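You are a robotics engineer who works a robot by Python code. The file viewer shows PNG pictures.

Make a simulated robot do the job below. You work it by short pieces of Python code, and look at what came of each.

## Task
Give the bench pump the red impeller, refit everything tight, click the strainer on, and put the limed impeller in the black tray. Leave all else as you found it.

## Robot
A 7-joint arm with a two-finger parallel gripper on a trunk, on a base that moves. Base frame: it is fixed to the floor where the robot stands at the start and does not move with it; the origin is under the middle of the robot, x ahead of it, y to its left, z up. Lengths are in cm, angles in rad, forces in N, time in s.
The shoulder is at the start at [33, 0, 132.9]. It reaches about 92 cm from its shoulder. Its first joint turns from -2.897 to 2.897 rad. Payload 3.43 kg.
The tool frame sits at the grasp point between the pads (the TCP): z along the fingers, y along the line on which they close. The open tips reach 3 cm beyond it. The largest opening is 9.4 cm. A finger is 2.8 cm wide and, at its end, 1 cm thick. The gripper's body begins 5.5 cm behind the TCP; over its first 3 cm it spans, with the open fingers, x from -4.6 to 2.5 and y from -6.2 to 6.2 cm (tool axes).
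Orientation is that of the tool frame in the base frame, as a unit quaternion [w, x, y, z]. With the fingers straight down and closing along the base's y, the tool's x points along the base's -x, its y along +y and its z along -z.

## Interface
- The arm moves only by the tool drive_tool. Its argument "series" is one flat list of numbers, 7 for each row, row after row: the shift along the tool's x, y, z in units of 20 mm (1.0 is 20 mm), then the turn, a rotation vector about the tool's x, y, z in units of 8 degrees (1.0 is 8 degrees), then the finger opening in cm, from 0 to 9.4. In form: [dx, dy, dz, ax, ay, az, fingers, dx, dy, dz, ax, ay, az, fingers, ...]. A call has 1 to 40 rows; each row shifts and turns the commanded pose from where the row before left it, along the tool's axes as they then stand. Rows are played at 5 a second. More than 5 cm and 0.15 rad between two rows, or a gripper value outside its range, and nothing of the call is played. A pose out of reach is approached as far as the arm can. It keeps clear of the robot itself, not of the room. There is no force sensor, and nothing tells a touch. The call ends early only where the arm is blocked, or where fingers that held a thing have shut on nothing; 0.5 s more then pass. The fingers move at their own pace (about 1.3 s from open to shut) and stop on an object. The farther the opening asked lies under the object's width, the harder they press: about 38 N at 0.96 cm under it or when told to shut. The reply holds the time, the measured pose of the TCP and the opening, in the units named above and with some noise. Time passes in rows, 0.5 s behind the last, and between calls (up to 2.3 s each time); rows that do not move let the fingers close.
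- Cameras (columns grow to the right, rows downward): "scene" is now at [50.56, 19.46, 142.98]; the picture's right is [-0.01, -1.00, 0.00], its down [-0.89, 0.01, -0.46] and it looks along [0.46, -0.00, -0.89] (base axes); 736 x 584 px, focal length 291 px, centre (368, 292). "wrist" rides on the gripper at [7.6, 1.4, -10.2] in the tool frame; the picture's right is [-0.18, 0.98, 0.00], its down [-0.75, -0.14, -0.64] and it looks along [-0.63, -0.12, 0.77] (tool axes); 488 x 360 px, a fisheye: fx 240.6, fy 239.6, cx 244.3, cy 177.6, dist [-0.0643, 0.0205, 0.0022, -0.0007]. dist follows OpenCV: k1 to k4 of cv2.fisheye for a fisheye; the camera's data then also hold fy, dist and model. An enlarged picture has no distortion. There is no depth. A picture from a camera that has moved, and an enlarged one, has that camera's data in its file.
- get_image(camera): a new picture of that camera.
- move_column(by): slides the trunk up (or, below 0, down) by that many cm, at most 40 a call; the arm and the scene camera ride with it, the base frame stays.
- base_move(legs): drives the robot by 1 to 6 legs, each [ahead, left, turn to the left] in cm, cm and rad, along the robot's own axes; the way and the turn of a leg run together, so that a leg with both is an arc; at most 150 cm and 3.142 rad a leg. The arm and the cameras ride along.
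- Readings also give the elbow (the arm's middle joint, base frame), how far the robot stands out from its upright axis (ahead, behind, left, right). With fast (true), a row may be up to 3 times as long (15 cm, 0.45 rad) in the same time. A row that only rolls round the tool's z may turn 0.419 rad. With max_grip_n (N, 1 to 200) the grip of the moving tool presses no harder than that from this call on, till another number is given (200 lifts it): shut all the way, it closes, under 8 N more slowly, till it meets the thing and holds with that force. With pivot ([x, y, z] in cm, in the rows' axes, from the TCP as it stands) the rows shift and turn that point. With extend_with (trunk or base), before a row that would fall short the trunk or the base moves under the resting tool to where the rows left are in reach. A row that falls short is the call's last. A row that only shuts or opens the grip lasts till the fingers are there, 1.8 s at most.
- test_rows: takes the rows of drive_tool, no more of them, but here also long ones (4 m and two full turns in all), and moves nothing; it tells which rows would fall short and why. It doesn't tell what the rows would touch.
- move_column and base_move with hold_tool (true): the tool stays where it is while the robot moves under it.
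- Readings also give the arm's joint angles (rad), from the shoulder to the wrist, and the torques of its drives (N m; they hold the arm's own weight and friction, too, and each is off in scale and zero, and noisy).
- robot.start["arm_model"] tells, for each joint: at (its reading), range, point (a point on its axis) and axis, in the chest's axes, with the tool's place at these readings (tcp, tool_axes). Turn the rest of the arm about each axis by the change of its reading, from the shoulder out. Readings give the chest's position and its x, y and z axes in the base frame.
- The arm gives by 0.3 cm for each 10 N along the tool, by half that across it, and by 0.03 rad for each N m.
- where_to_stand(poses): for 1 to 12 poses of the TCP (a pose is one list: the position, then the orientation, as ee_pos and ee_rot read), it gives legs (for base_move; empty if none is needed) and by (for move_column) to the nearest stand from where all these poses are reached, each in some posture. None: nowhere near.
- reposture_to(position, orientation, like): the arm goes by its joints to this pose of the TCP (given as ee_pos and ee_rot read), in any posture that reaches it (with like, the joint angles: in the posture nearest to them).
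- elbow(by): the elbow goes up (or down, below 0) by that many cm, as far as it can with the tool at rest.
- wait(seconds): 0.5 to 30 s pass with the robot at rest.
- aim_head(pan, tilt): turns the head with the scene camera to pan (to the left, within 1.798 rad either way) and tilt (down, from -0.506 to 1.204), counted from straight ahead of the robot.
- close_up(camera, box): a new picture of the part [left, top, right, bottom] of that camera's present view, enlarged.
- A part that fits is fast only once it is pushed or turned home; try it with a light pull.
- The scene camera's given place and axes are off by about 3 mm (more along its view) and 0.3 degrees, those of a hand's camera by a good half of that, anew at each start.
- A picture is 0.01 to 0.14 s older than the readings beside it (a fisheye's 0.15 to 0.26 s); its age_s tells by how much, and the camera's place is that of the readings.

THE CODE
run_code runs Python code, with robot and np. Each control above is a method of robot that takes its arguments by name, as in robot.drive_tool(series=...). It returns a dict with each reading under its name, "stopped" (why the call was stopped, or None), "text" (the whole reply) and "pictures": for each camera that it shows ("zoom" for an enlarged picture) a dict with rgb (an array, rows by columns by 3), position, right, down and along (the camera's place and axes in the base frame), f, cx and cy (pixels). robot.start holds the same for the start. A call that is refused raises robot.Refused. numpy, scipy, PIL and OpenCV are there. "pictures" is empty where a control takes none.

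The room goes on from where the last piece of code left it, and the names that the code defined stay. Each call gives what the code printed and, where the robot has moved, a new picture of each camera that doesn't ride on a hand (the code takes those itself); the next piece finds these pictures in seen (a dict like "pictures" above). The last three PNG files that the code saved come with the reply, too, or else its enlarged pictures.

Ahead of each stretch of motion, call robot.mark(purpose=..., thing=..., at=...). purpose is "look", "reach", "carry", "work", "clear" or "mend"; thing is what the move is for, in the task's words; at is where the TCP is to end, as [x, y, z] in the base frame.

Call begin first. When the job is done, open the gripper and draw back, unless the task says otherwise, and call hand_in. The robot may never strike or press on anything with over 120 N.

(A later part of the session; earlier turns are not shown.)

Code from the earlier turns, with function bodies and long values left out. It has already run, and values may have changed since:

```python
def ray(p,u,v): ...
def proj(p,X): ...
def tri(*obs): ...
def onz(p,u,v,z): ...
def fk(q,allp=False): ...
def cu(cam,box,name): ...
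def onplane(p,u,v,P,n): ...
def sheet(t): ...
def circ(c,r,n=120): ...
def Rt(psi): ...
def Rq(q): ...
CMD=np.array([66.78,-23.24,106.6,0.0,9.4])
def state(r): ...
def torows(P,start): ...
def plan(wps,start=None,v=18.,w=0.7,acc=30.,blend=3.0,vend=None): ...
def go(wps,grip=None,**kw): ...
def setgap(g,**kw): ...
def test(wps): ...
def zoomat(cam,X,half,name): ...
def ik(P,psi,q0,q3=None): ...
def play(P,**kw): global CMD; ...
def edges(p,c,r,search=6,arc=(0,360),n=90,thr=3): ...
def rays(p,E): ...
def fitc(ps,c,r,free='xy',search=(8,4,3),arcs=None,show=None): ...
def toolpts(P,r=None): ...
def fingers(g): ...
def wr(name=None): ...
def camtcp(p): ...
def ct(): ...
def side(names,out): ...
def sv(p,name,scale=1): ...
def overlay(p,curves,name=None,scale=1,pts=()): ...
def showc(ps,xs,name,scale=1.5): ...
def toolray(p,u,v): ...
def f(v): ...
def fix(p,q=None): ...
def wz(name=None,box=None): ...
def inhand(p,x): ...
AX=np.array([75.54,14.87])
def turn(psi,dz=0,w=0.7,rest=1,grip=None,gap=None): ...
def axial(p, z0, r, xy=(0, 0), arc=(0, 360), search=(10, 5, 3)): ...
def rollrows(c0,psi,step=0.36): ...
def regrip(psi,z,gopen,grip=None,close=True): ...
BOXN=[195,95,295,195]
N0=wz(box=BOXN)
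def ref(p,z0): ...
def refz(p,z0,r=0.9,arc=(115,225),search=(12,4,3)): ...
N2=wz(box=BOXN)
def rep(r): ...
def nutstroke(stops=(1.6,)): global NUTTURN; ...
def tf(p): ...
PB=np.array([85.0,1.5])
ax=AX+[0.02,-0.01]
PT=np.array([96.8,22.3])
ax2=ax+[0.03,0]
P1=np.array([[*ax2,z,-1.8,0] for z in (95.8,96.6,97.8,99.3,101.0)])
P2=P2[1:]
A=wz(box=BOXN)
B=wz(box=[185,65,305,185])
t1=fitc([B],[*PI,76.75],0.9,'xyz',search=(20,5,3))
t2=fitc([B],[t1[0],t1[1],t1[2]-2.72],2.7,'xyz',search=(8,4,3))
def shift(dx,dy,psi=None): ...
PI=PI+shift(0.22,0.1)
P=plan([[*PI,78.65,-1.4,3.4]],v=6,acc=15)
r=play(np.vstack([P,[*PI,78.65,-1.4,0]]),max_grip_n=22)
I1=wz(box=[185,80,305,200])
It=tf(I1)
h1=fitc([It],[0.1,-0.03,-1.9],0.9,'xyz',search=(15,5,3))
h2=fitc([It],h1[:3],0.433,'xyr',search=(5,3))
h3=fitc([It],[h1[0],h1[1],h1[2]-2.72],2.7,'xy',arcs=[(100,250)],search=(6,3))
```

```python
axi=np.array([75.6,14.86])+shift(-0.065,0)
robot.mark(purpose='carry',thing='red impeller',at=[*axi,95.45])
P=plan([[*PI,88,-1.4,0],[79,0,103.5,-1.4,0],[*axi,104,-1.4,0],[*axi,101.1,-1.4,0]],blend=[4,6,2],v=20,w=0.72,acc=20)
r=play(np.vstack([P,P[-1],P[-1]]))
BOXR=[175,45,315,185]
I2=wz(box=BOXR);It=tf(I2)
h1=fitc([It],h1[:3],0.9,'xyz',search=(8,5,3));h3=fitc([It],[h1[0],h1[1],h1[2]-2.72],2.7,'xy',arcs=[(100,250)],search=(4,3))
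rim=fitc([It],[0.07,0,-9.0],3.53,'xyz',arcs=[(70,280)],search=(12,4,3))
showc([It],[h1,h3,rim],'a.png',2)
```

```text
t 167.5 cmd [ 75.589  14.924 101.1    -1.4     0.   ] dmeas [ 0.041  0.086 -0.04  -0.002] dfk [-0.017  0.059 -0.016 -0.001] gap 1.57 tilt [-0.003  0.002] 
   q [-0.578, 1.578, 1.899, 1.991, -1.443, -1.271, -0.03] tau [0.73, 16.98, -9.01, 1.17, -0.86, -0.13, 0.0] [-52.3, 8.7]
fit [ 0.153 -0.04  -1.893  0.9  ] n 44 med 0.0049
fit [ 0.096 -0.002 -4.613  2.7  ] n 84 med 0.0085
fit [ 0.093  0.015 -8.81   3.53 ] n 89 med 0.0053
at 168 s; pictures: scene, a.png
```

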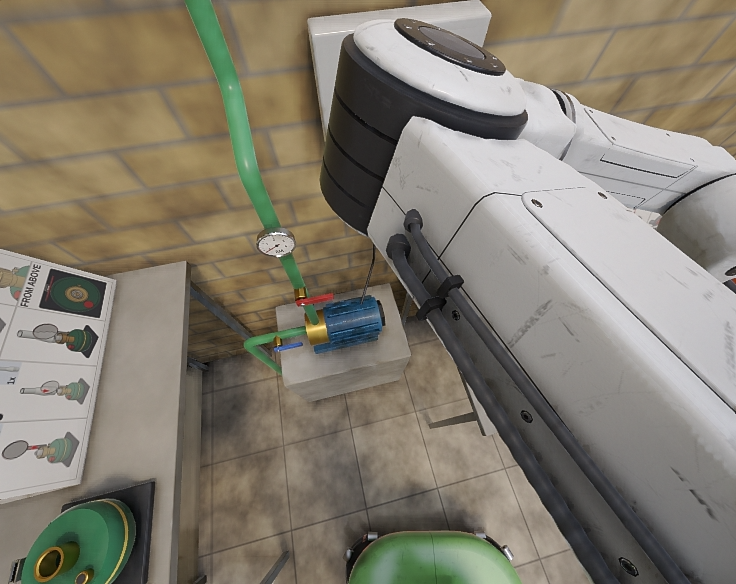

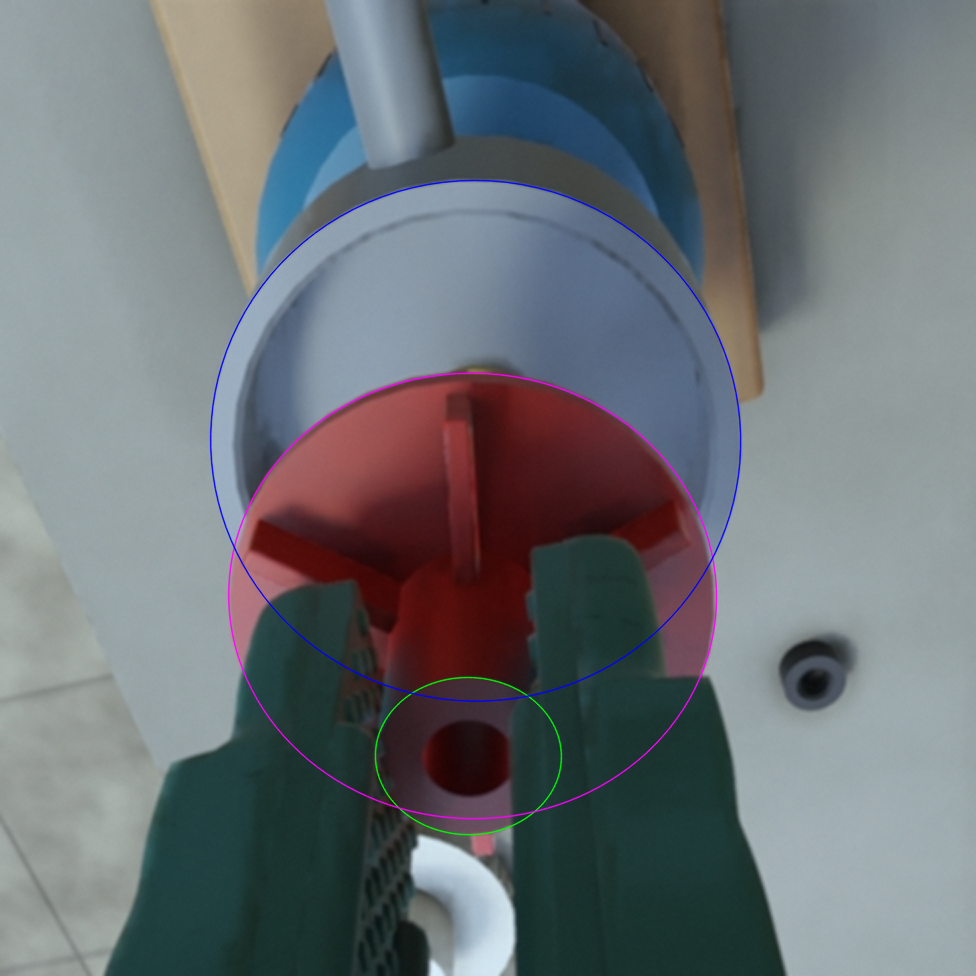

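```python
axi=axi+shift(0.0,0.035)
P=plan([[*axi,100.8,-1.4,0],[*axi,98.7,-1.4,0]],v=2.2,acc=8,blend=0)
r=play(np.vstack([P,P[-1]]))
I3=wz(box=BOXR);It=tf(I3)
h1=fitc([It],h1[:3],0.9,'xyz',search=(8,5,3))
rim=fitc([It],[0.07,0,-6.5],3.53,'xyz',arcs=[(80,270)],search=(14,4,3))
showc([It],[h1,rim],'a.png',1.5)
```

```text
t 169.2 cmd [75.623 14.93  98.7   -1.4    0.   ] dmeas [-0.073  0.04  -0.16  -0.002] dfk [-0.025 -0.07  -0.026 -0.004] gap 1.57 tilt [-0.005  0.002] 
   q [-0.567, 1.536, 1.934, 1.963, -1.398, -1.253, -0.026] tau [0.67, 16.52, -8.98, 1.45, -0.68, -0.05, -0.01] [-52.3, 8.7]
fit [ 0.175 -0.035 -1.931  0.9  ] n 51 med 0.0028
fit [ 0.049 -0.038 -6.522  3.53 ] n 89 med 0.0043
at 169 s; pictures: scene, a.png
```

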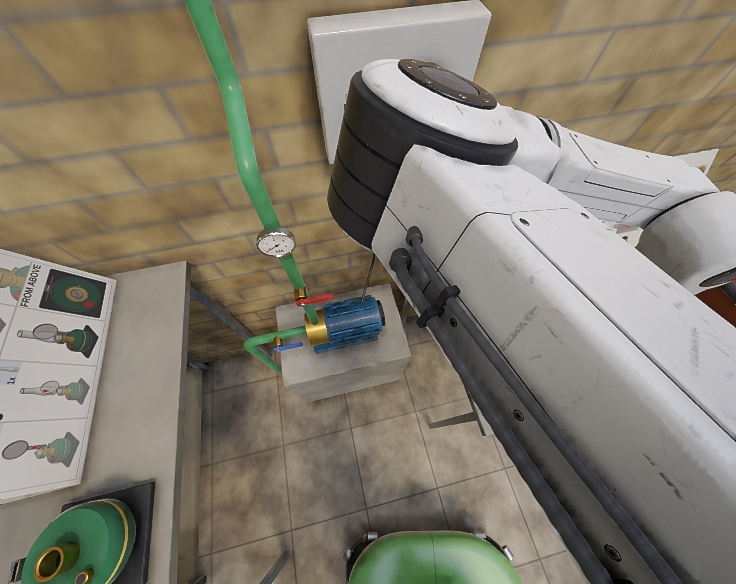

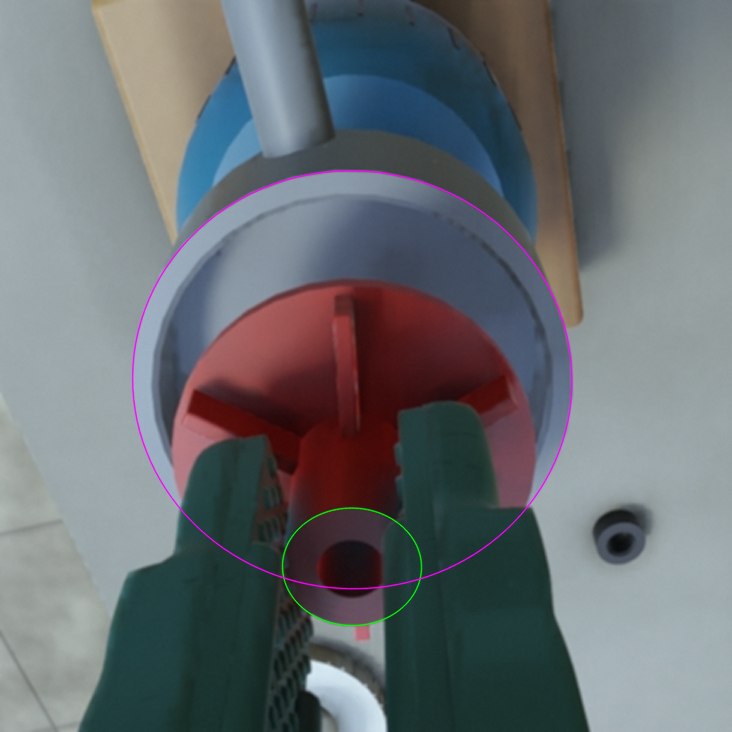

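```python
robot.mark(purpose='work',thing='red impeller',at=[*axi,95.45])
P=plan([[*axi,95.2,-1.4,0]],v=3,acc=6)
r=play(np.vstack([P,P[-1]]))
I4=wz(box=[185,80,305,200]);It=tf(I4)
h1=fitc([It],h1[:3],0.9,'xyz',search=(8,5,3))
tip=fitc([It],[h1[0],0,h1[2]+1.98],0.204,'yz',search=(12,4,3))
rim=fitc([It],[0.07,0,-3.36],3.53,'xyz',arcs=[(80,270)],search=(14,4,3))
print('hub above rim',h1[2]-rim[2],'(old 1.43)  tip above hub',tip[2]-h1[2],'(old 1.99)')
showc([It],[h1,rim,tip],'a.png',1.7)
```

```text
t 171.3 cmd [75.623 14.93  95.2   -1.4    0.   ] dmeas [-0.143  0.05   0.25  -0.002] dfk [ 0.013 -0.067  0.185 -0.002] gap 1.57 tilt [-0.004 -0.   ] 
   q [-0.555, 1.487, 1.986, 1.922, -1.342, -1.215, -0.023] tau [0.69, 14.88, -6.55, 0.49, 0.02, 0.15, 0.01] [-52.3, 8.7]
fit [ 0.122 -0.025 -1.822  0.9  ] n 41 med 0.0042
fit [ 0.122 -0.086  0.142  0.204] n 90 med 0.0036
fit [ 0.037 -0.049 -3.289  3.53 ] n 89 med 0.0036
hub above rim 1.467557509554868 (old 1.43)  tip above hub 1.9640117278825053 (old 1.99)
at 171 s; pictures: scene, a.png
```

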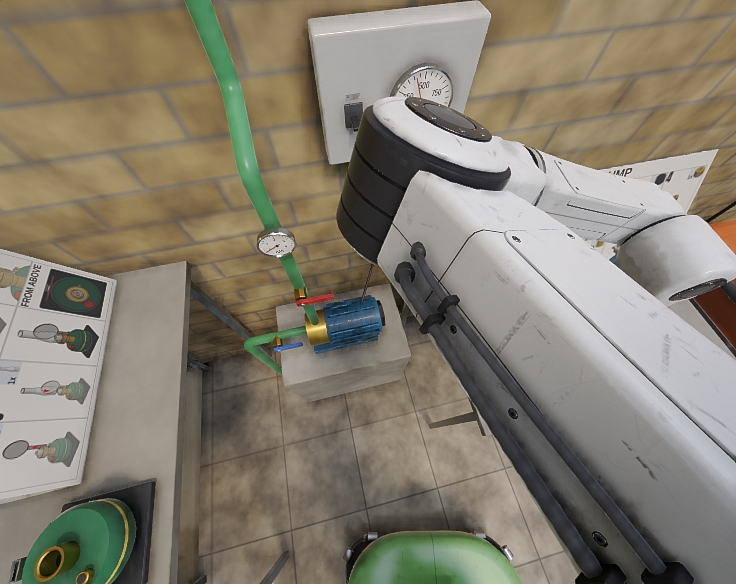

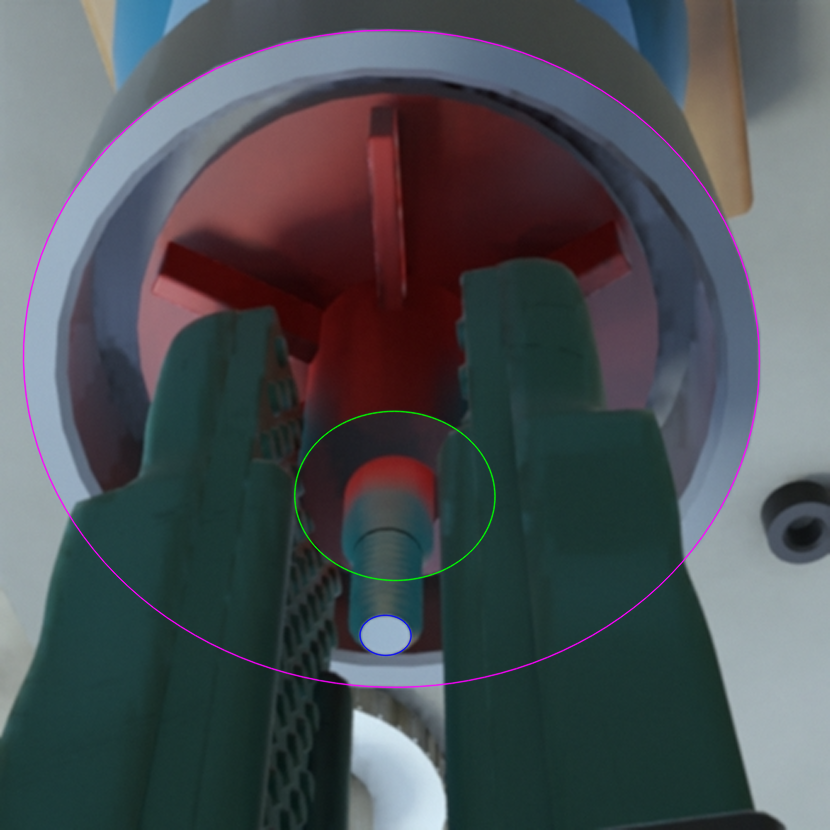

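```python
robot.mark(purpose='clear',thing='red impeller',at=[*axi,101])
r=play([[*axi,95.45,-1.4,0],[*axi,95.45,-1.4,3.2]])
A=wz(box=BOXN);At=tf(A);h1=fitc([At],[0.15,-0.03,-1.9],0.9,'xyz',search=(12,5,3));tip=fitc([At],[h1[0],-0.04,h1[2]+1.98],0.204,'yz',search=(12,4,3))
robot.mark(purpose='reach',thing='black sleeve',at=[*PB,77.3])
P=plan([[*axi,101.8,-1.4,3.2],[84,2.5,101,-1.4,3.2],[*PB,88,-1.4,3.2],[*PB,78.6,-1.4,3.2]],blend=[2,6,4],v=20,w=0.72,acc=22)
r=play(np.vstack([P,P[-1],P[-1]]))
B=wz(box=[190,75,300,185]);Bt=tf(B);t1=fitc([Bt],[0.1,0,-3.85],0.9,'xyz',search=(20,5,3))
side([overlay(At,[circ(t[:3],t[3]) for t in(h1,tip)],None,1.5),overlay(Bt,[circ(t1[:3],t1[3])],None,1.5)],'a.png')
```

```text
t 172.2 cmd [75.623 14.93  95.45  -1.4    3.2  ] dmeas [ 0.017  0.1   -0.16  -0.002] dfk [-0.029 -0.01  -0.13  -0.003] gap 3.19 tilt [-0.004  0.001] 
   q [-0.555, 1.487, 1.988, 1.923, -1.34, -1.215, -0.024] tau [0.61, 16.24, -8.27, 1.77, -0.82, -0.06, 0.01] [-52.3, 8.7]
fit [ 0.143 -0.082 -1.85   0.9  ] n 78 med 0.0028
fit [ 0.143 -0.143  0.132  0.204] n 90 med 0.0025
t 175.7 cmd [85.   1.5 78.6 -1.4  3.2] dmeas [-0.02   0.04  -0.16  -0.002] dfk [-0.066 -0.05  -0.155 -0.005] gap 3.19 tilt [-0.005  0.001] 
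   q [-0.059, 1.147, 1.953, 1.007, -1.382, -1.042, 0.323] tau [0.79, 20.48, -7.06, 0.97, -0.75, 0.01, 0.01] [-52.3, 8.7]
fit [ 0.139  0.059 -3.843  0.9  ] n 88 med 0.0009
at 176 s; pictures: scene, a.png
```

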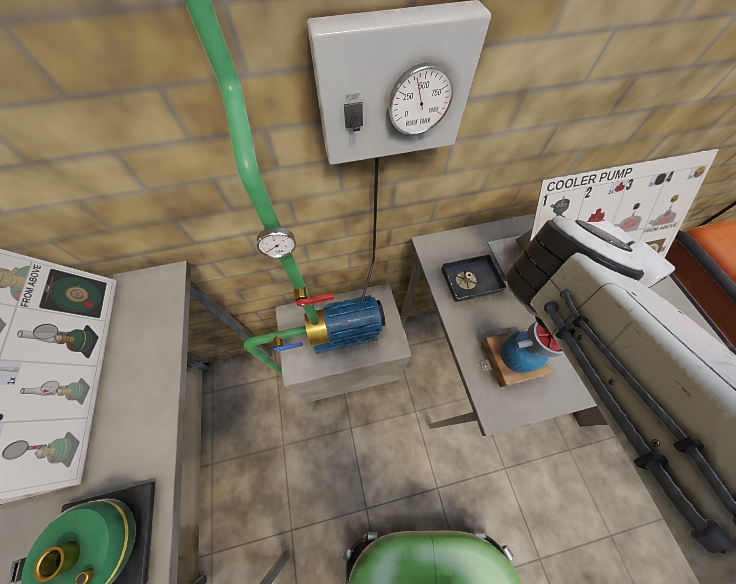

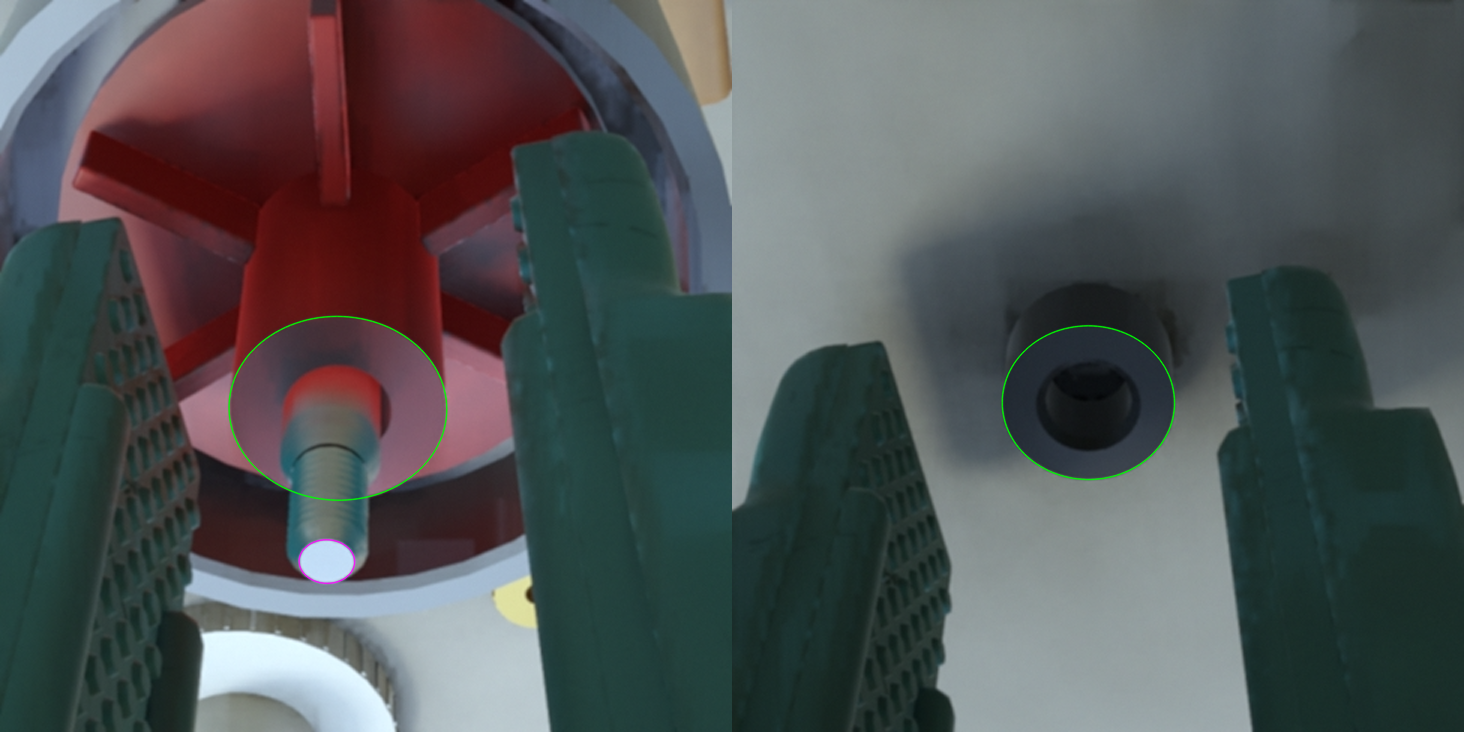

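```python
pb=PB+shift(0.04,0.08)
P=plan([[*pb,77.26,-1.4,3.2]],v=5,acc=15)
r=play(np.vstack([P,[*pb,77.26,-1.4,0]]),max_grip_n=18)
A=wz(box=BOXN);At=tf(A);t1=fitc([At],[0.1,-0.036,-2.5],0.9,'xyz',search=(15,5,3))
assert 1.5<r['finger_gap']<1.9 and abs(t1[0]-0.1)<0.2
axs=AX+shift(0.1-t1[0],0)+[0.03,0]
robot.mark(purpose='carry',thing='black sleeve',at=[*axs,97.0])
P=plan([[*pb,88,-1.4,0],[84,2.5,101.5,-1.4,0],[*axs,102.5,-1.4,0],[*axs,99.6,-1.4,0]],blend=[4,6,2],v=20,w=0.72,acc=20)
r=play(np.vstack([P,P[-1],P[-1]]))
B=wz(box=BOXR);Bt=tf(B);t2=fitc([Bt],t1[:3],0.9,'xyz',search=(6,4,3))
rim=fitc([Bt],[0.0,-0.03,-7.45],3.53,'xyz',arcs=[(70,280)],search=(12,4,3))
side([overlay(At,[circ(t1[:3],t1[3])],None,1.5),overlay(Bt,[circ(t[:3],t[3]) for t in(t2,rim)],None,1.5)],'a.png')
```

```text
t 178.4 cmd [85.086  1.474 77.26  -1.4    0.   ] dmeas [-0.096  0.216 -0.24  -0.002] dfk [-0.007  0.025 -0.086 -0.002] gap 1.7 tilt [0.001 0.   ] 
   q [-0.047, 1.121, 1.946, 0.965, -1.37, -1.025, 0.34] tau [0.12, 20.98, -6.91, 1.1, -0.66, -0.08, -0.01] [-52.3, 8.7]
fit [ 0.154 -0.038 -2.464  0.9  ] n 57 med 0.0017
t 181.9 cmd [75.561 14.923 99.6   -1.4    0.   ] dmeas [ 0.019  0.257 -0.12  -0.002] dfk [-0.143  0.052 -0.193 -0.004] gap 1.7 tilt [-0.     0.001] 
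   q [-0.571, 1.555, 1.929, 1.981, -1.408, -1.251, -0.035] tau [0.24, 16.6, -8.96, 1.15, -0.96, -0.1, 0.05] [-52.3, 8.7]
fit [ 0.173 -0.04  -2.492  0.9  ] n 57 med 0.0032
fit [ 0.093  0.033 -7.313  3.53 ] n 89 med 0.0049
at 182 s; pictures: scene, a.png
```

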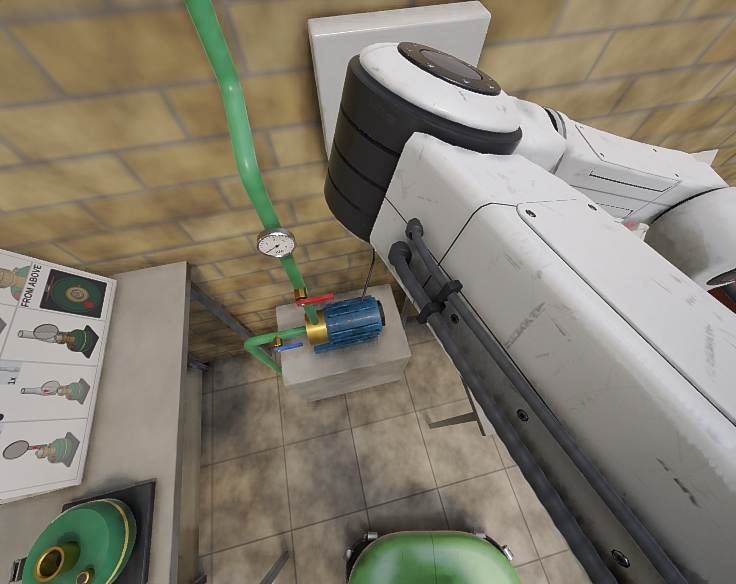

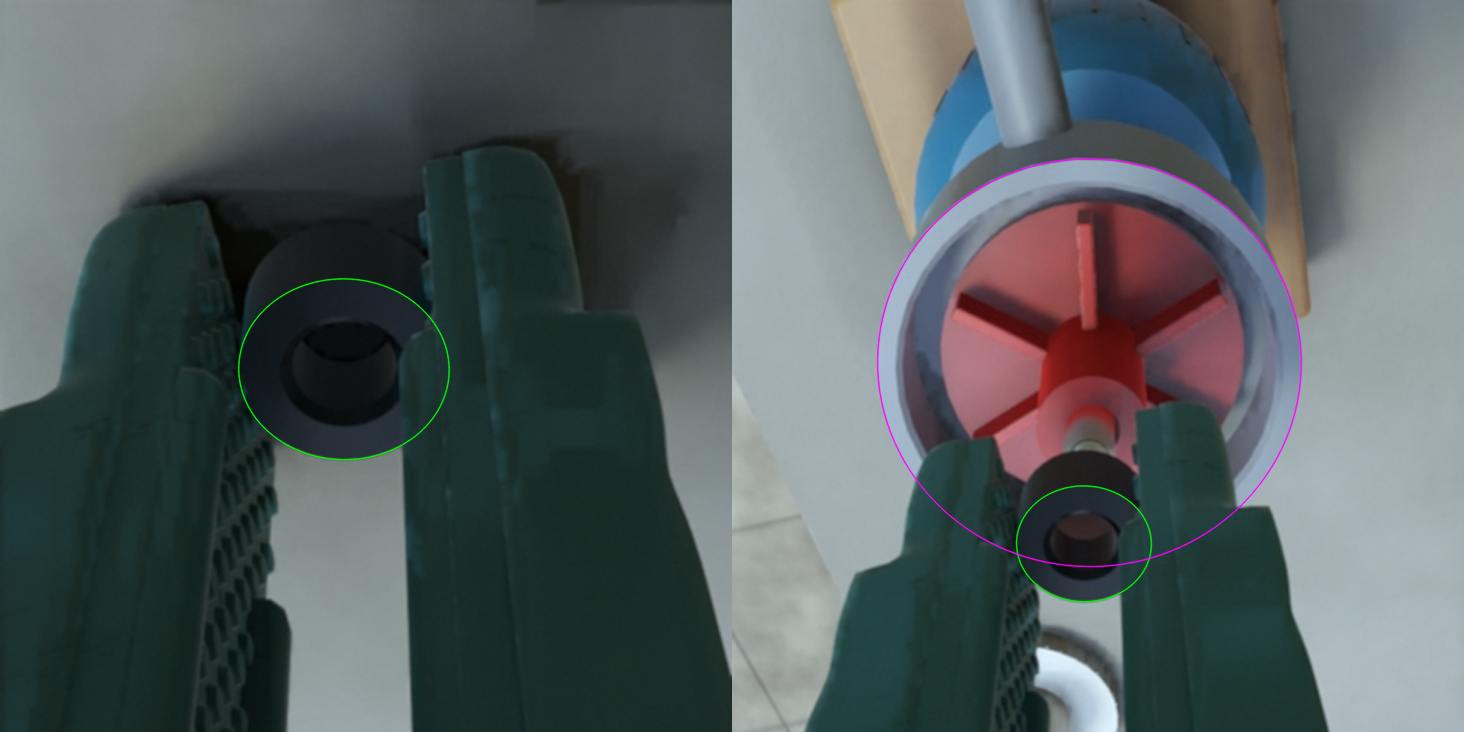

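```python
axs=axs+shift(0.02,0.035)
P=plan([[*axs,99.35,-1.4,0],[*axs,96.9,-1.4,0]],v=2.2,acc=8,blend=0)
r=play(np.vstack([P,P[-1]]))
B=wz(box=[185,70,305,190]);Bt=tf(B);t2=fitc([Bt],t1[:3],0.9,'xyz',search=(10,4,3))
tip=fitc([Bt],[t2[0],-0.04,t2[2]+0.98],0.204,'yz',search=(12,4,3))
rim=fitc([Bt],[0.05,-0.03,-4.92],3.53,'xyz',arcs=[(80,270)],search=(12,4,3))
print('sleeve top above rim',t2[2]-rim[2],'tip above sleeve',tip[2]-t2[2])
showc([Bt],[t2,rim,tip],'a.png',1.7)
```

```text
t 183.8 cmd [75.599 14.909 96.9   -1.4    0.   ] dmeas [-0.039  0.031  0.15  -0.002] dfk [-0.053 -0.014 -0.008 -0.003] gap 1.7 tilt [0.001 0.   ] 
   q [-0.562, 1.51, 1.963, 1.948, -1.36, -1.232, -0.031] tau [0.3, 16.19, -8.21, 1.34, -0.7, -0.09, -0.01] [-52.3, 8.7]
fit [ 0.142 -0.028 -2.43   0.9  ] n 55 med 0.0039
fit [ 0.142 -0.073 -1.434  0.204] n 90 med 0.0006
fit [ 0.045 -0.053 -4.837  3.53 ] n 88 med 0.0035
sleeve top above rim 2.4068873206674395 tip above sleeve 0.9960467302345124
at 184 s; pictures: scene, a.png
```

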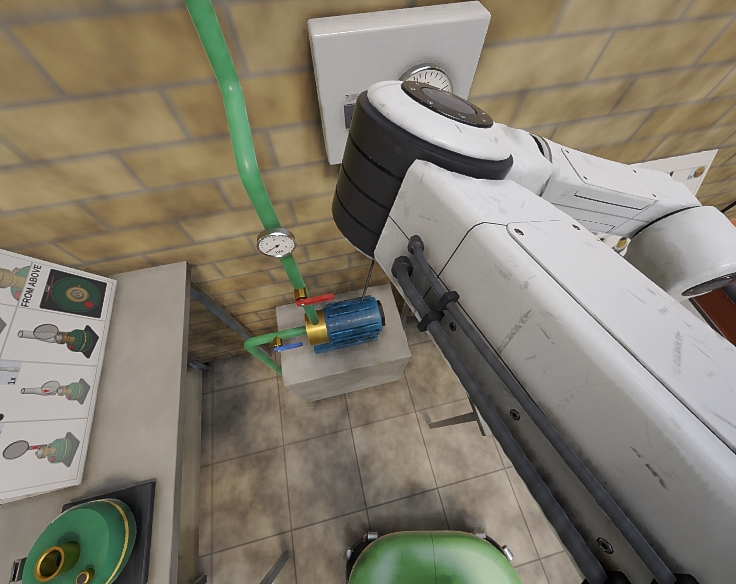

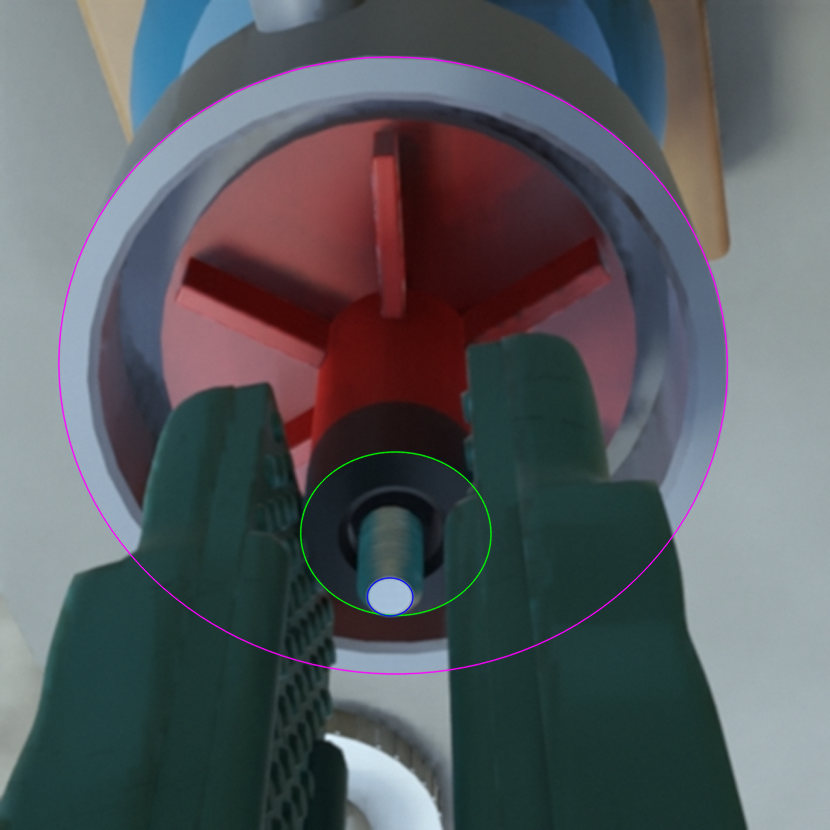

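```python
robot.mark(purpose='clear',thing='black sleeve',at=[*axs,101.5])
r=play([[*axs,97.0,-1.4,0],[*axs,97.0,-1.4,3.5]])
pn=np.array([79.66,-2.26])
robot.mark(purpose='reach',thing='brass nut',at=[*pn,77.25])
P=plan([[*axs,102,-1.4,3.5],[79.2,0,101,-0.85,3.5],[*pn,88,-0.4,3.5],[*pn,78.6,-0.15,3.5]],blend=[2,6,4],v=20,w=0.72,acc=22)
r=play(np.vstack([P,P[-1],P[-1]]));print(r['elbow'])
B=wz(box=[190,75,300,185]);Bt=tf(B);t1=fitc([Bt],[0.07,0,-3.35],1.035,'xyz',search=(20,5,3));t2=fitc([Bt],t1[:3],0.327,'xyr',search=(5,3))
showc([Bt],[t1,t2],'a.png',1.5)
```

```text
t 184.7 cmd [75.599 14.909 97.    -1.4    3.5  ] dmeas [-0.169  0.091 -0.18  -0.002] dfk [-0.091 -0.023 -0.105 -0.004] gap 3.52 tilt [ 0.002 -0.   ] 
   q [-0.562, 1.51, 1.963, 1.95, -1.358, -1.232, -0.033] tau [0.73, 16.1, -8.51, 1.17, -0.86, -0.08, 0.06] [-52.3, 8.7]
t 188.4 cmd [79.66 -2.26 78.6  -0.15  3.5 ] dmeas [ 0.     0.07  -0.11   0.002] dfk [-0.094  0.01  -0.172 -0.001] gap 3.52 tilt [-0.005 -0.003] 
   q [-0.014, 1.115, 1.92, 1.121, -1.276, -1.082, -1.11] tau [1.03, 18.92, -7.5, 1.49, -0.78, -0.05, 0.03] [-52.3, 8.7]
[74.06, 26.08, 115.44]
fit [-0.272  0.028 -2.781  1.035] n 75 med 0.0098
fit [-0.225  0.016 -2.781  0.315] n 90 med 0.0001
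at 188 s; pictures: scene, a.png
```

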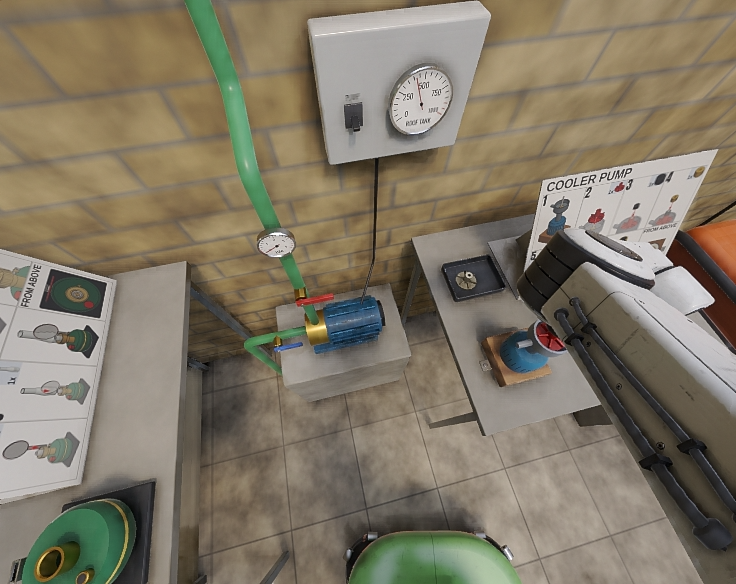

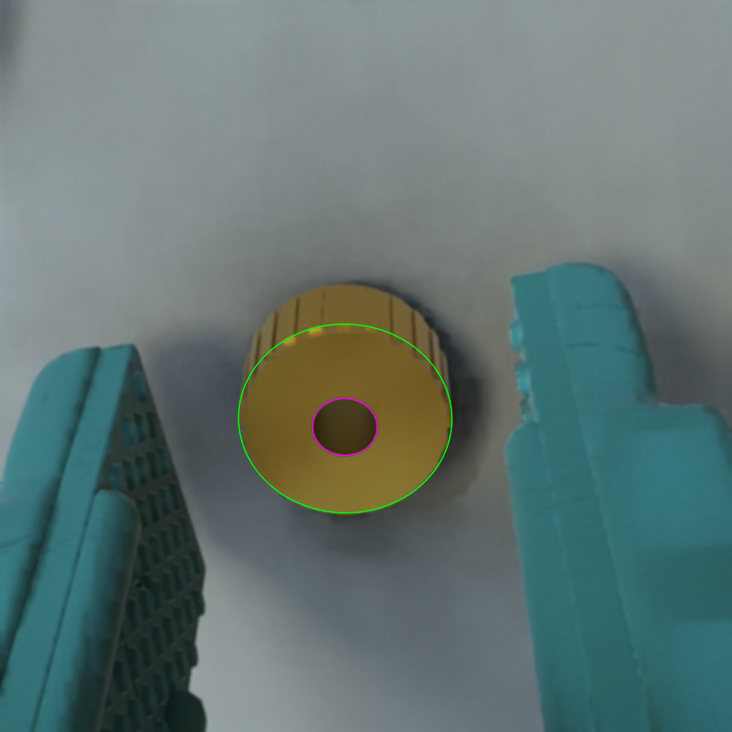

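```python
fitc([Bt],[0.04,-0.04,-3.25],0.327,'xyz',search=(5,3))
P=plan([[*pn,77.35,-0.15,3.5]],v=5,acc=15)
r=play(np.vstack([P,[*pn,77.35,-0.15,0]]),max_grip_n=200)
A=wz(box=BOXN);At=tf(A);na=axial(A,-2.0,0.325);t2=fitc([At],na[:3],0.327,'xyz',search=(5,3));t1=fitc([At],t2[:3],1.035,'xyz',search=(3,2))
showc([At],[t1,t2],'a.png',1.5)
assert 1.8<r['finger_gap']<2.1
robot.mark(purpose='carry',thing='brass nut',at=[*AX,98.3])
P=plan([[*pn,88,0.2,0],[79.2,0,101.5,0.8,0],[*AX,102.5,1.45,0],[*AX,99.5,1.55,0]],blend=[4,6,2],v=20,w=0.72,acc=20)
r=play(np.vstack([P,P[-1],P[-1]]));print(r['elbow'])
B=wz(box=BOXR);Bt=tf(B);t3=fitc([Bt],t2[:3],0.327,'xyz',search=(5,3))
rim=fitc([Bt],[0.0,-0.03,-7.3],3.53,'xyz',arcs=[(70,280)],search=(12,4,3))
sl=fitc([Bt],[rim[0]+0.1,rim[1],rim[2]+2.42],0.9,'xy',arcs=[(100,250)],search=(6,3))
showc([Bt],[t3,rim,sl],'b.png',2)
```

```text
fit [ 0.032 -0.037 -3.238  0.327] n 90 med 0.0001
t 190.2 cmd [79.66 -2.26 77.35 -0.15  0.  ] dmeas [-0.13  0.03 -0.06 -0.  ] dfk [-0.002 -0.014 -0.097 -0.   ] gap 1.97 tilt [ 0.004 -0.003] 
   q [-0.002, 1.094, 1.918, 1.087, -1.26, -1.065, -1.101] tau [0.63, 19.36, -7.44, 1.81, -0.77, -0.07, 0.07] [-52.3, 8.7]
fit [ 0.    -0.004 -1.944  0.327] n 90 med 0.0006
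fit [-0.    -0.004 -1.943  0.327] n 90 med 0.0007
fit [ 0.037 -0.014 -2.005  1.035] n 65 med 0.0023
t 194.3 cmd [75.54 14.87 99.5   1.55  0.  ] dmeas [-0.18   0.03  -0.07  -0.002] dfk [-0.096 -0.022 -0.024 -0.002] gap 1.97 tilt [ 0.001 -0.   ] 
   q [-0.632, 1.37, 1.784, 1.986, -1.299, -1.461, -2.939] tau [0.52, 16.43, -9.05, 2.18, -0.94, -0.05, 0.08] [-52.3, 8.7]
[72.32, 47.34, 124.52]
fit [-0.062  0.005 -1.853  0.327] n 78 med 0.0005
fit [ 0.005 -0.134 -7.221  3.53 ] n 86 med 0.0047
fit [ 0.127 -0.123 -4.801  0.9  ] n 75 med 0.0007
at 194 s; pictures: scene, a.png, b.png
```

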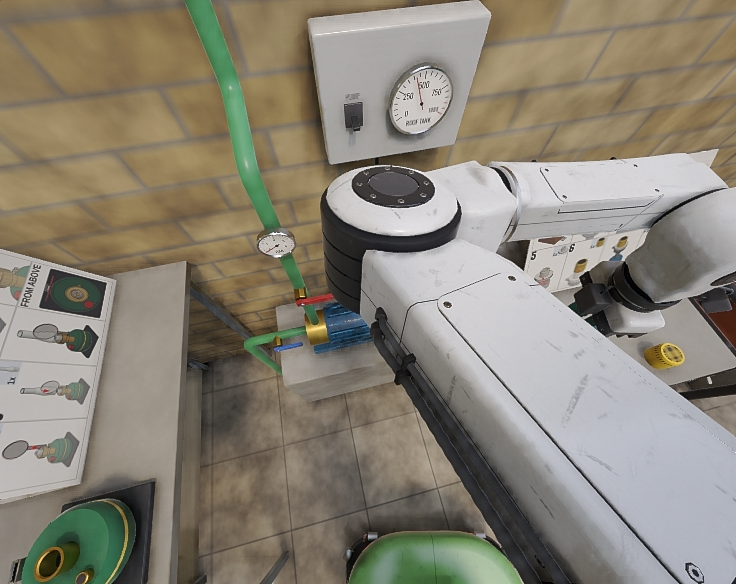

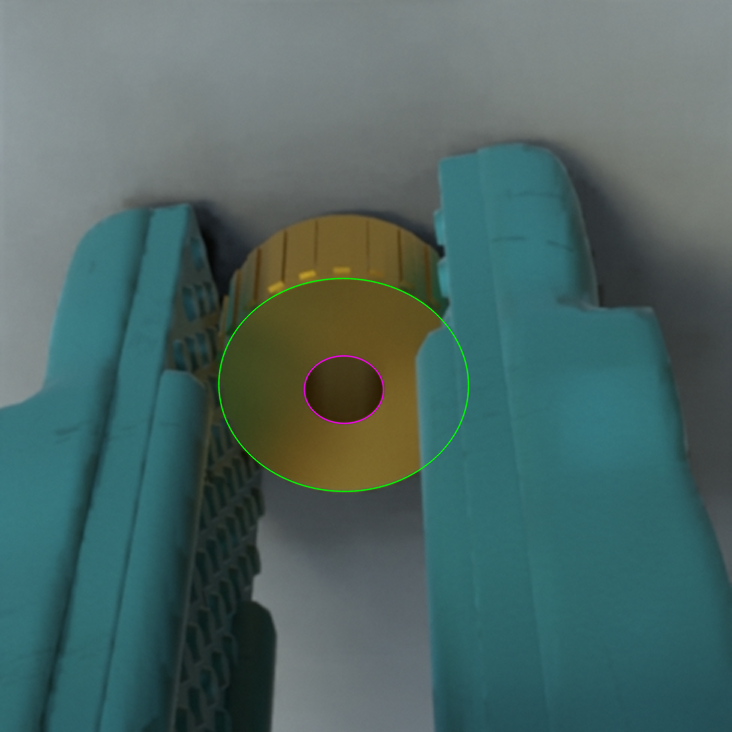

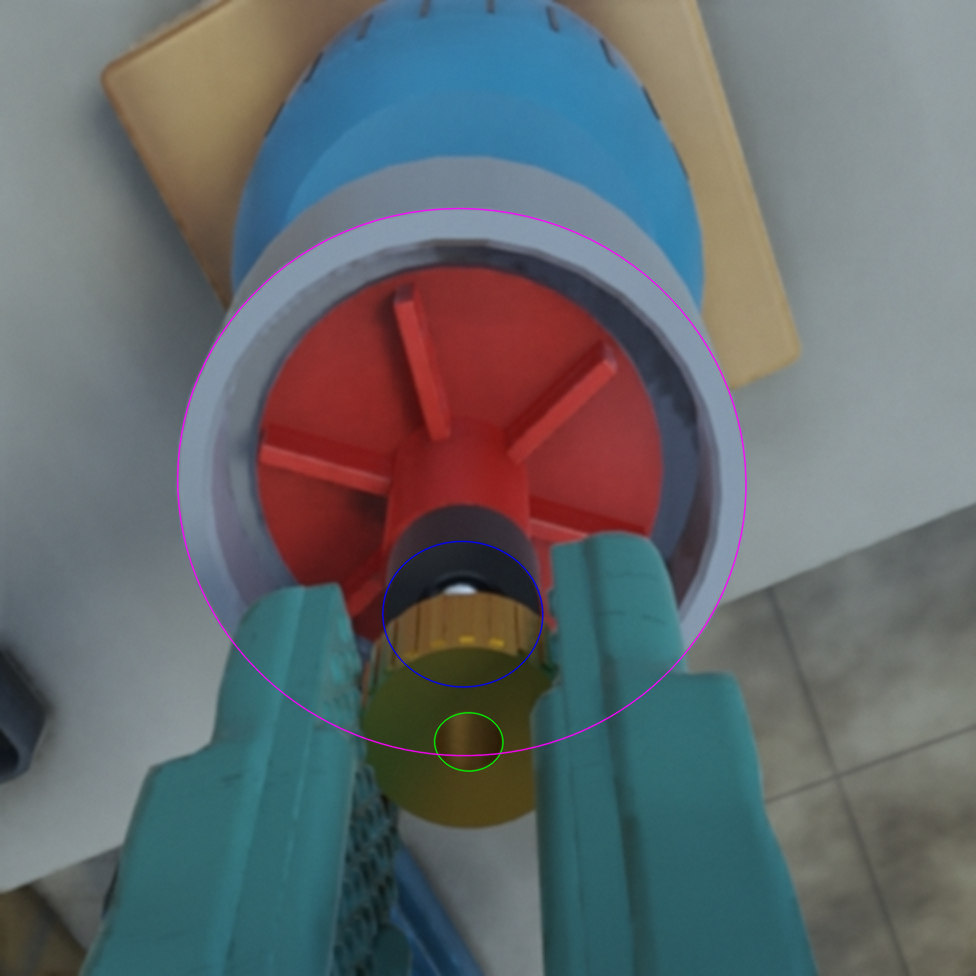

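```python
axn=AX+shift(0.02,-0.10);print(axn)
P=plan([[*axn,99.3,1.55,0],[*axn,98.65,1.55,0]],v=1.2,acc=6,blend=0)
r=play(np.vstack([P,P[-1]]))
def nutcheck(name='a.png',n0=-1.95,dz=2.8):
    B=wz(box=BOXN);nb=axial(B,n0,0.325,search=(12,5,3));rb=refz(B,nb[2]-dz,search=(14,4,3))
    print('NUT above hub',round(nb[2]-rb[2],3),'(tight 2.30)');showc([tf(B)],[nb,rb],name,1.5);return nb[2],rb[2],B
nutcheck(dz=2.9);
```

```text
[75.64  14.888]
t 195.6 cmd [75.64  14.888 98.65   1.55   0.   ] dmeas [-0.09   0.002 -0.13  -0.005] dfk [-0.103 -0.071 -0.034 -0.004] gap 1.97 tilt [ 0.001 -0.001] 
   q [-0.632, 1.356, 1.796, 1.974, -1.283, -1.452, -2.929] tau [0.66, 15.43, -8.95, 1.76, -0.85, 0.03, 0.08] [-52.3, 8.7]
fit [ 0.    -0.005 -1.954  0.324] n 90 med 0.0006
fit [ 0.     0.057 -4.788  0.9  ] n 90 med 0.0038
NUT above hub 2.835 (tight 2.30)
at 196 s; pictures: scene, a.png
```

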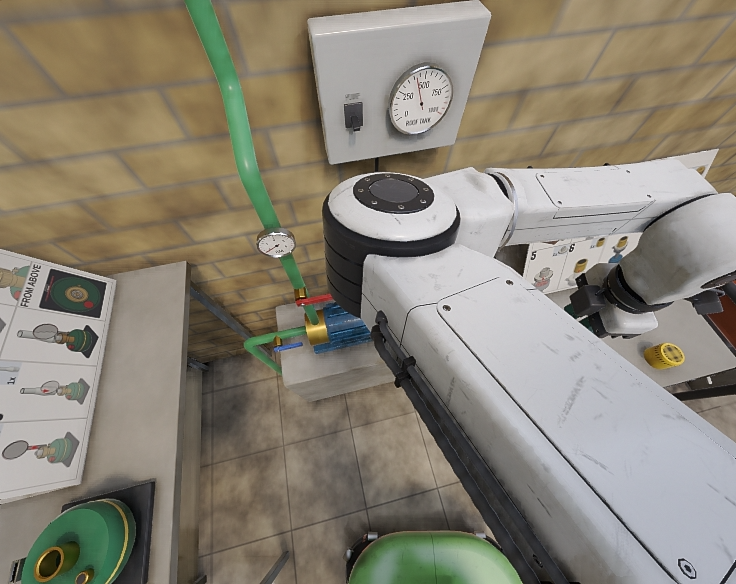

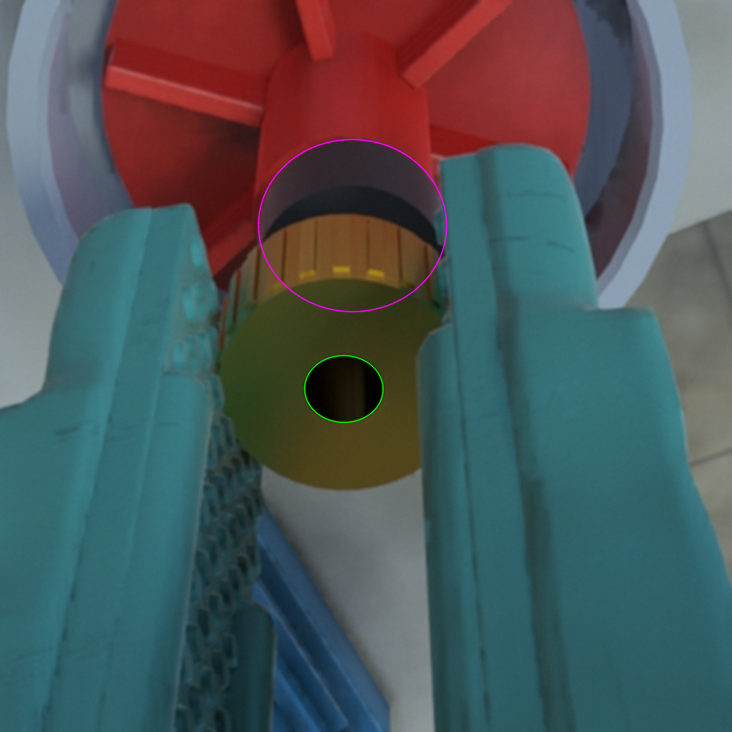

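```python
robot.mark(purpose='work',thing='brass nut',at=[*AX,98.0])
AXN=np.array([75.57,14.87])
P=[[75.6,14.88,98.45,1.55,0],[*AXN,98.27,1.53,0],[*AXN,98.22,1.42,0],[*AXN,98.2,1.28,0]]
P=np.vstack([P,rollrows(np.array(P[-1],float),-4.25,0.28)]);P=np.vstack([P,P[-1]])
r=play(P);NIN=5.8
nutcheck(dz=2.62);print(r['elbow'])
```

```text
t 201.0 cmd [75.57 14.87 98.2  -4.25  0.  ] dmeas [0.    0.09  0.26  0.003] dfk [-0.094 -0.059 -0.013  0.001] gap 1.96 tilt [ 0.002 -0.001] 
   q [-0.48, 1.696, 2.091, 1.963, -1.484, -1.042, 2.775] tau [1.18, 14.94, -6.0, 0.73, -0.58, -0.09, 0.05] [-52.3, 8.7]
fit [ 0.    -0.008 -1.97   0.326] n 88 med 0.0017
fit [ 0.     0.01  -4.469  0.9  ] n 88 med 0.0039
NUT above hub 2.499 (tight 2.30)
[75.34, 43.3, 135.7]
at 201 s; pictures: scene, a.png
```

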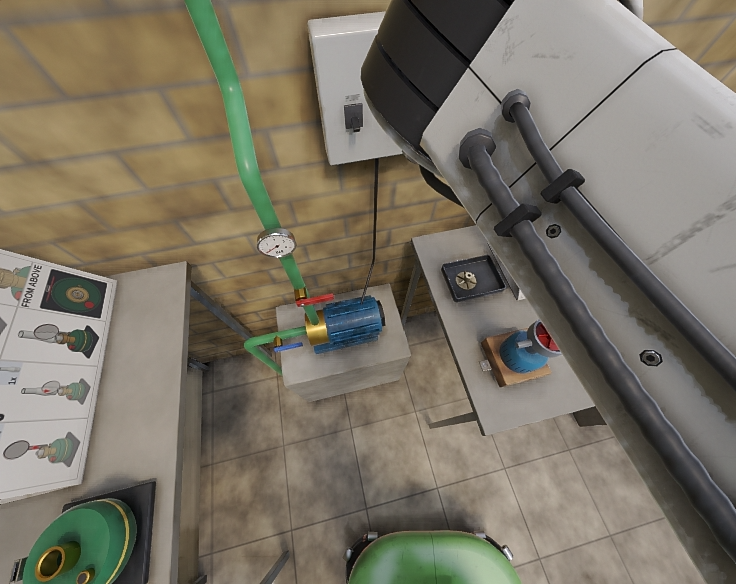

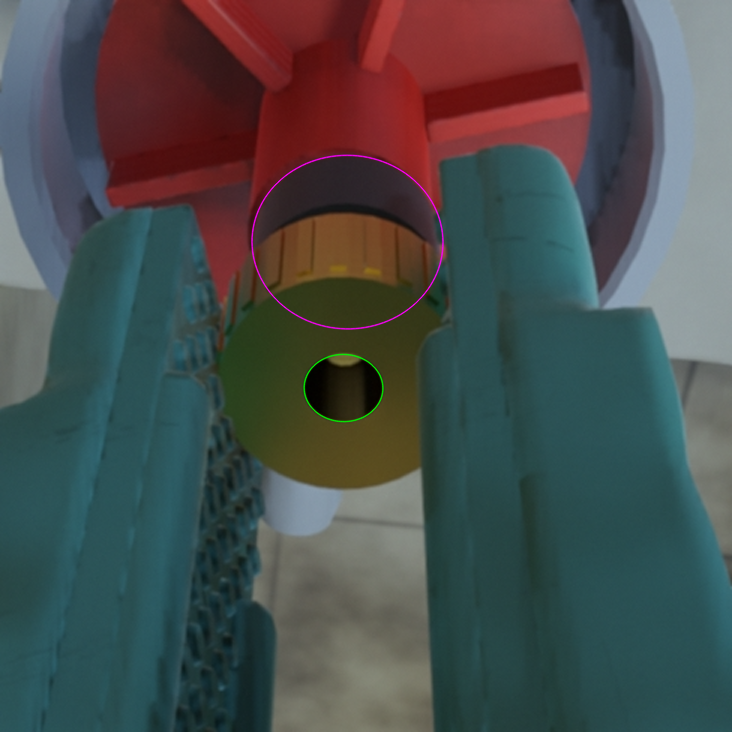

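```python
def depth(B,n0=-1.97,d0=0.5):
    nb=axial(B,n0,0.325,search=(12,5,3));t=fitc([tf(B)],[0,nb[1],nb[2]-d0],0.204,'z',arcs=[(-45,25)],search=(7,3));return nb[2]-t[2],nb,t
print('tight',depth(N0,d0=0.35)[0],'0.92 turns',depth(N2,d0=0.45)[0]);B=wz(box=BOXN);print('now',depth(B,d0=0.62)[0])
def instroke(z,end=-4.25,d0=0.5):
    global NIN
    r=regrip(1.55,z,3.3)
    c=CMD.copy();c[2]-=0.1;c[3]-=0.12
    P=np.vstack([c,rollrows(c,end,0.34)]);P=np.vstack([P,P[-1]])
    r=play(P);NIN+=1.55-end
    B=wz(box=BOXN);d,nb,t=depth(B,d0=d0);print('TURNS in',NIN/2/np.pi,'depth',d);return overlay(tf(B),[circ(x[:3],x[3]) for x in(nb,t)],None,1.5)
i1=instroke(98.33,d0=0.55);i2=instroke(98.23,d0=0.46);side([i1,i2],'a.png')
```

```text
fit [ 0.    -0.001 -1.975  0.325] n 89 med 0.0024
fit [ 0.    -0.001 -2.363  0.204] n 90 med 0.0007
fit [ 0.    -0.003 -1.991  0.326] n 89 med 0.0026
fit [ 0.    -0.003 -2.464  0.204] n 90 med 0.0006
tight 0.38771373479145854 0.92 turns 0.47237307195130795
fit [ 0.    -0.008 -1.97   0.326] n 88 med 0.0019
fit [ 0.    -0.008 -2.657  0.204] n 90 med 0.0003
now 0.6869965947625583
t 206.8 cmd [75.57 14.87 98.33  1.55  0.  ] dmeas [0.02  0.08  0.11  0.004] dfk [-0.056 -0.05  -0.087  0.003] gap 1.99 tilt [-0.004 -0.002] 
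   q [-0.628, 1.365, 1.813, 1.967, -1.29, -1.431, -2.936] tau [0.8, 16.12, -8.69, 1.6, -0.87, -0.01, 0.08] [-52.3, 8.7]
t 211.0 cmd [75.57 14.87 98.23 -4.25  0.  ] dmeas [ 0.06   0.1   -0.03  -0.002] dfk [-0.131 -0.06  -0.093 -0.003] gap 1.98 tilt [-0.    -0.001] 
   q [-0.475, 1.703, 2.1, 1.962, -1.491, -1.031, 2.78] tau [1.26, 15.51, -7.03, 1.58, -1.2, -0.36, 0.03] [-52.3, 8.7]
fit [ 0.    -0.006 -1.921  0.325] n 90 med 0.001
fit [ 0.    -0.006 -2.52   0.204] n 90 med 0.0023
TURNS in 1.8461973398659859 depth 0.5988682047055764
t 216.3 cmd [75.57 14.87 98.23  1.55  0.  ] dmeas [ 0.07   0.12  -0.05   0.004] dfk [-0.027  0.003 -0.041  0.003] gap 2.0 tilt [-0.004 -0.001] 
   q [-0.623, 1.382, 1.827, 1.965, -1.3, -1.412, -2.941] tau [0.59, 16.11, -9.0, 1.98, -0.7, 0.03, 0.01] [-52.3, 8.7]
t 220.5 cmd [75.57 14.87 98.13 -4.25  0.  ] dmeas [ 0.     0.04  -0.     0.003] dfk [-0.015  0.039 -0.087  0.002] gap 1.95 tilt [0.    0.001] 
   q [-0.468, 1.714, 2.114, 1.958, -1.499, -1.016, 2.777] tau [1.09, 16.11, -6.93, 1.67, -1.31, -0.18, 0.03] [-52.3, 8.7]
fit [ 0.    -0.007 -1.926  0.326] n 90 med 0.0026
fit [ 0.    -0.007 -2.435  0.204] n 90 med 0.0012
TURNS in 2.7692960097989787 depth 0.5083949574541302
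at 220 s; pictures: scene, a.png
```

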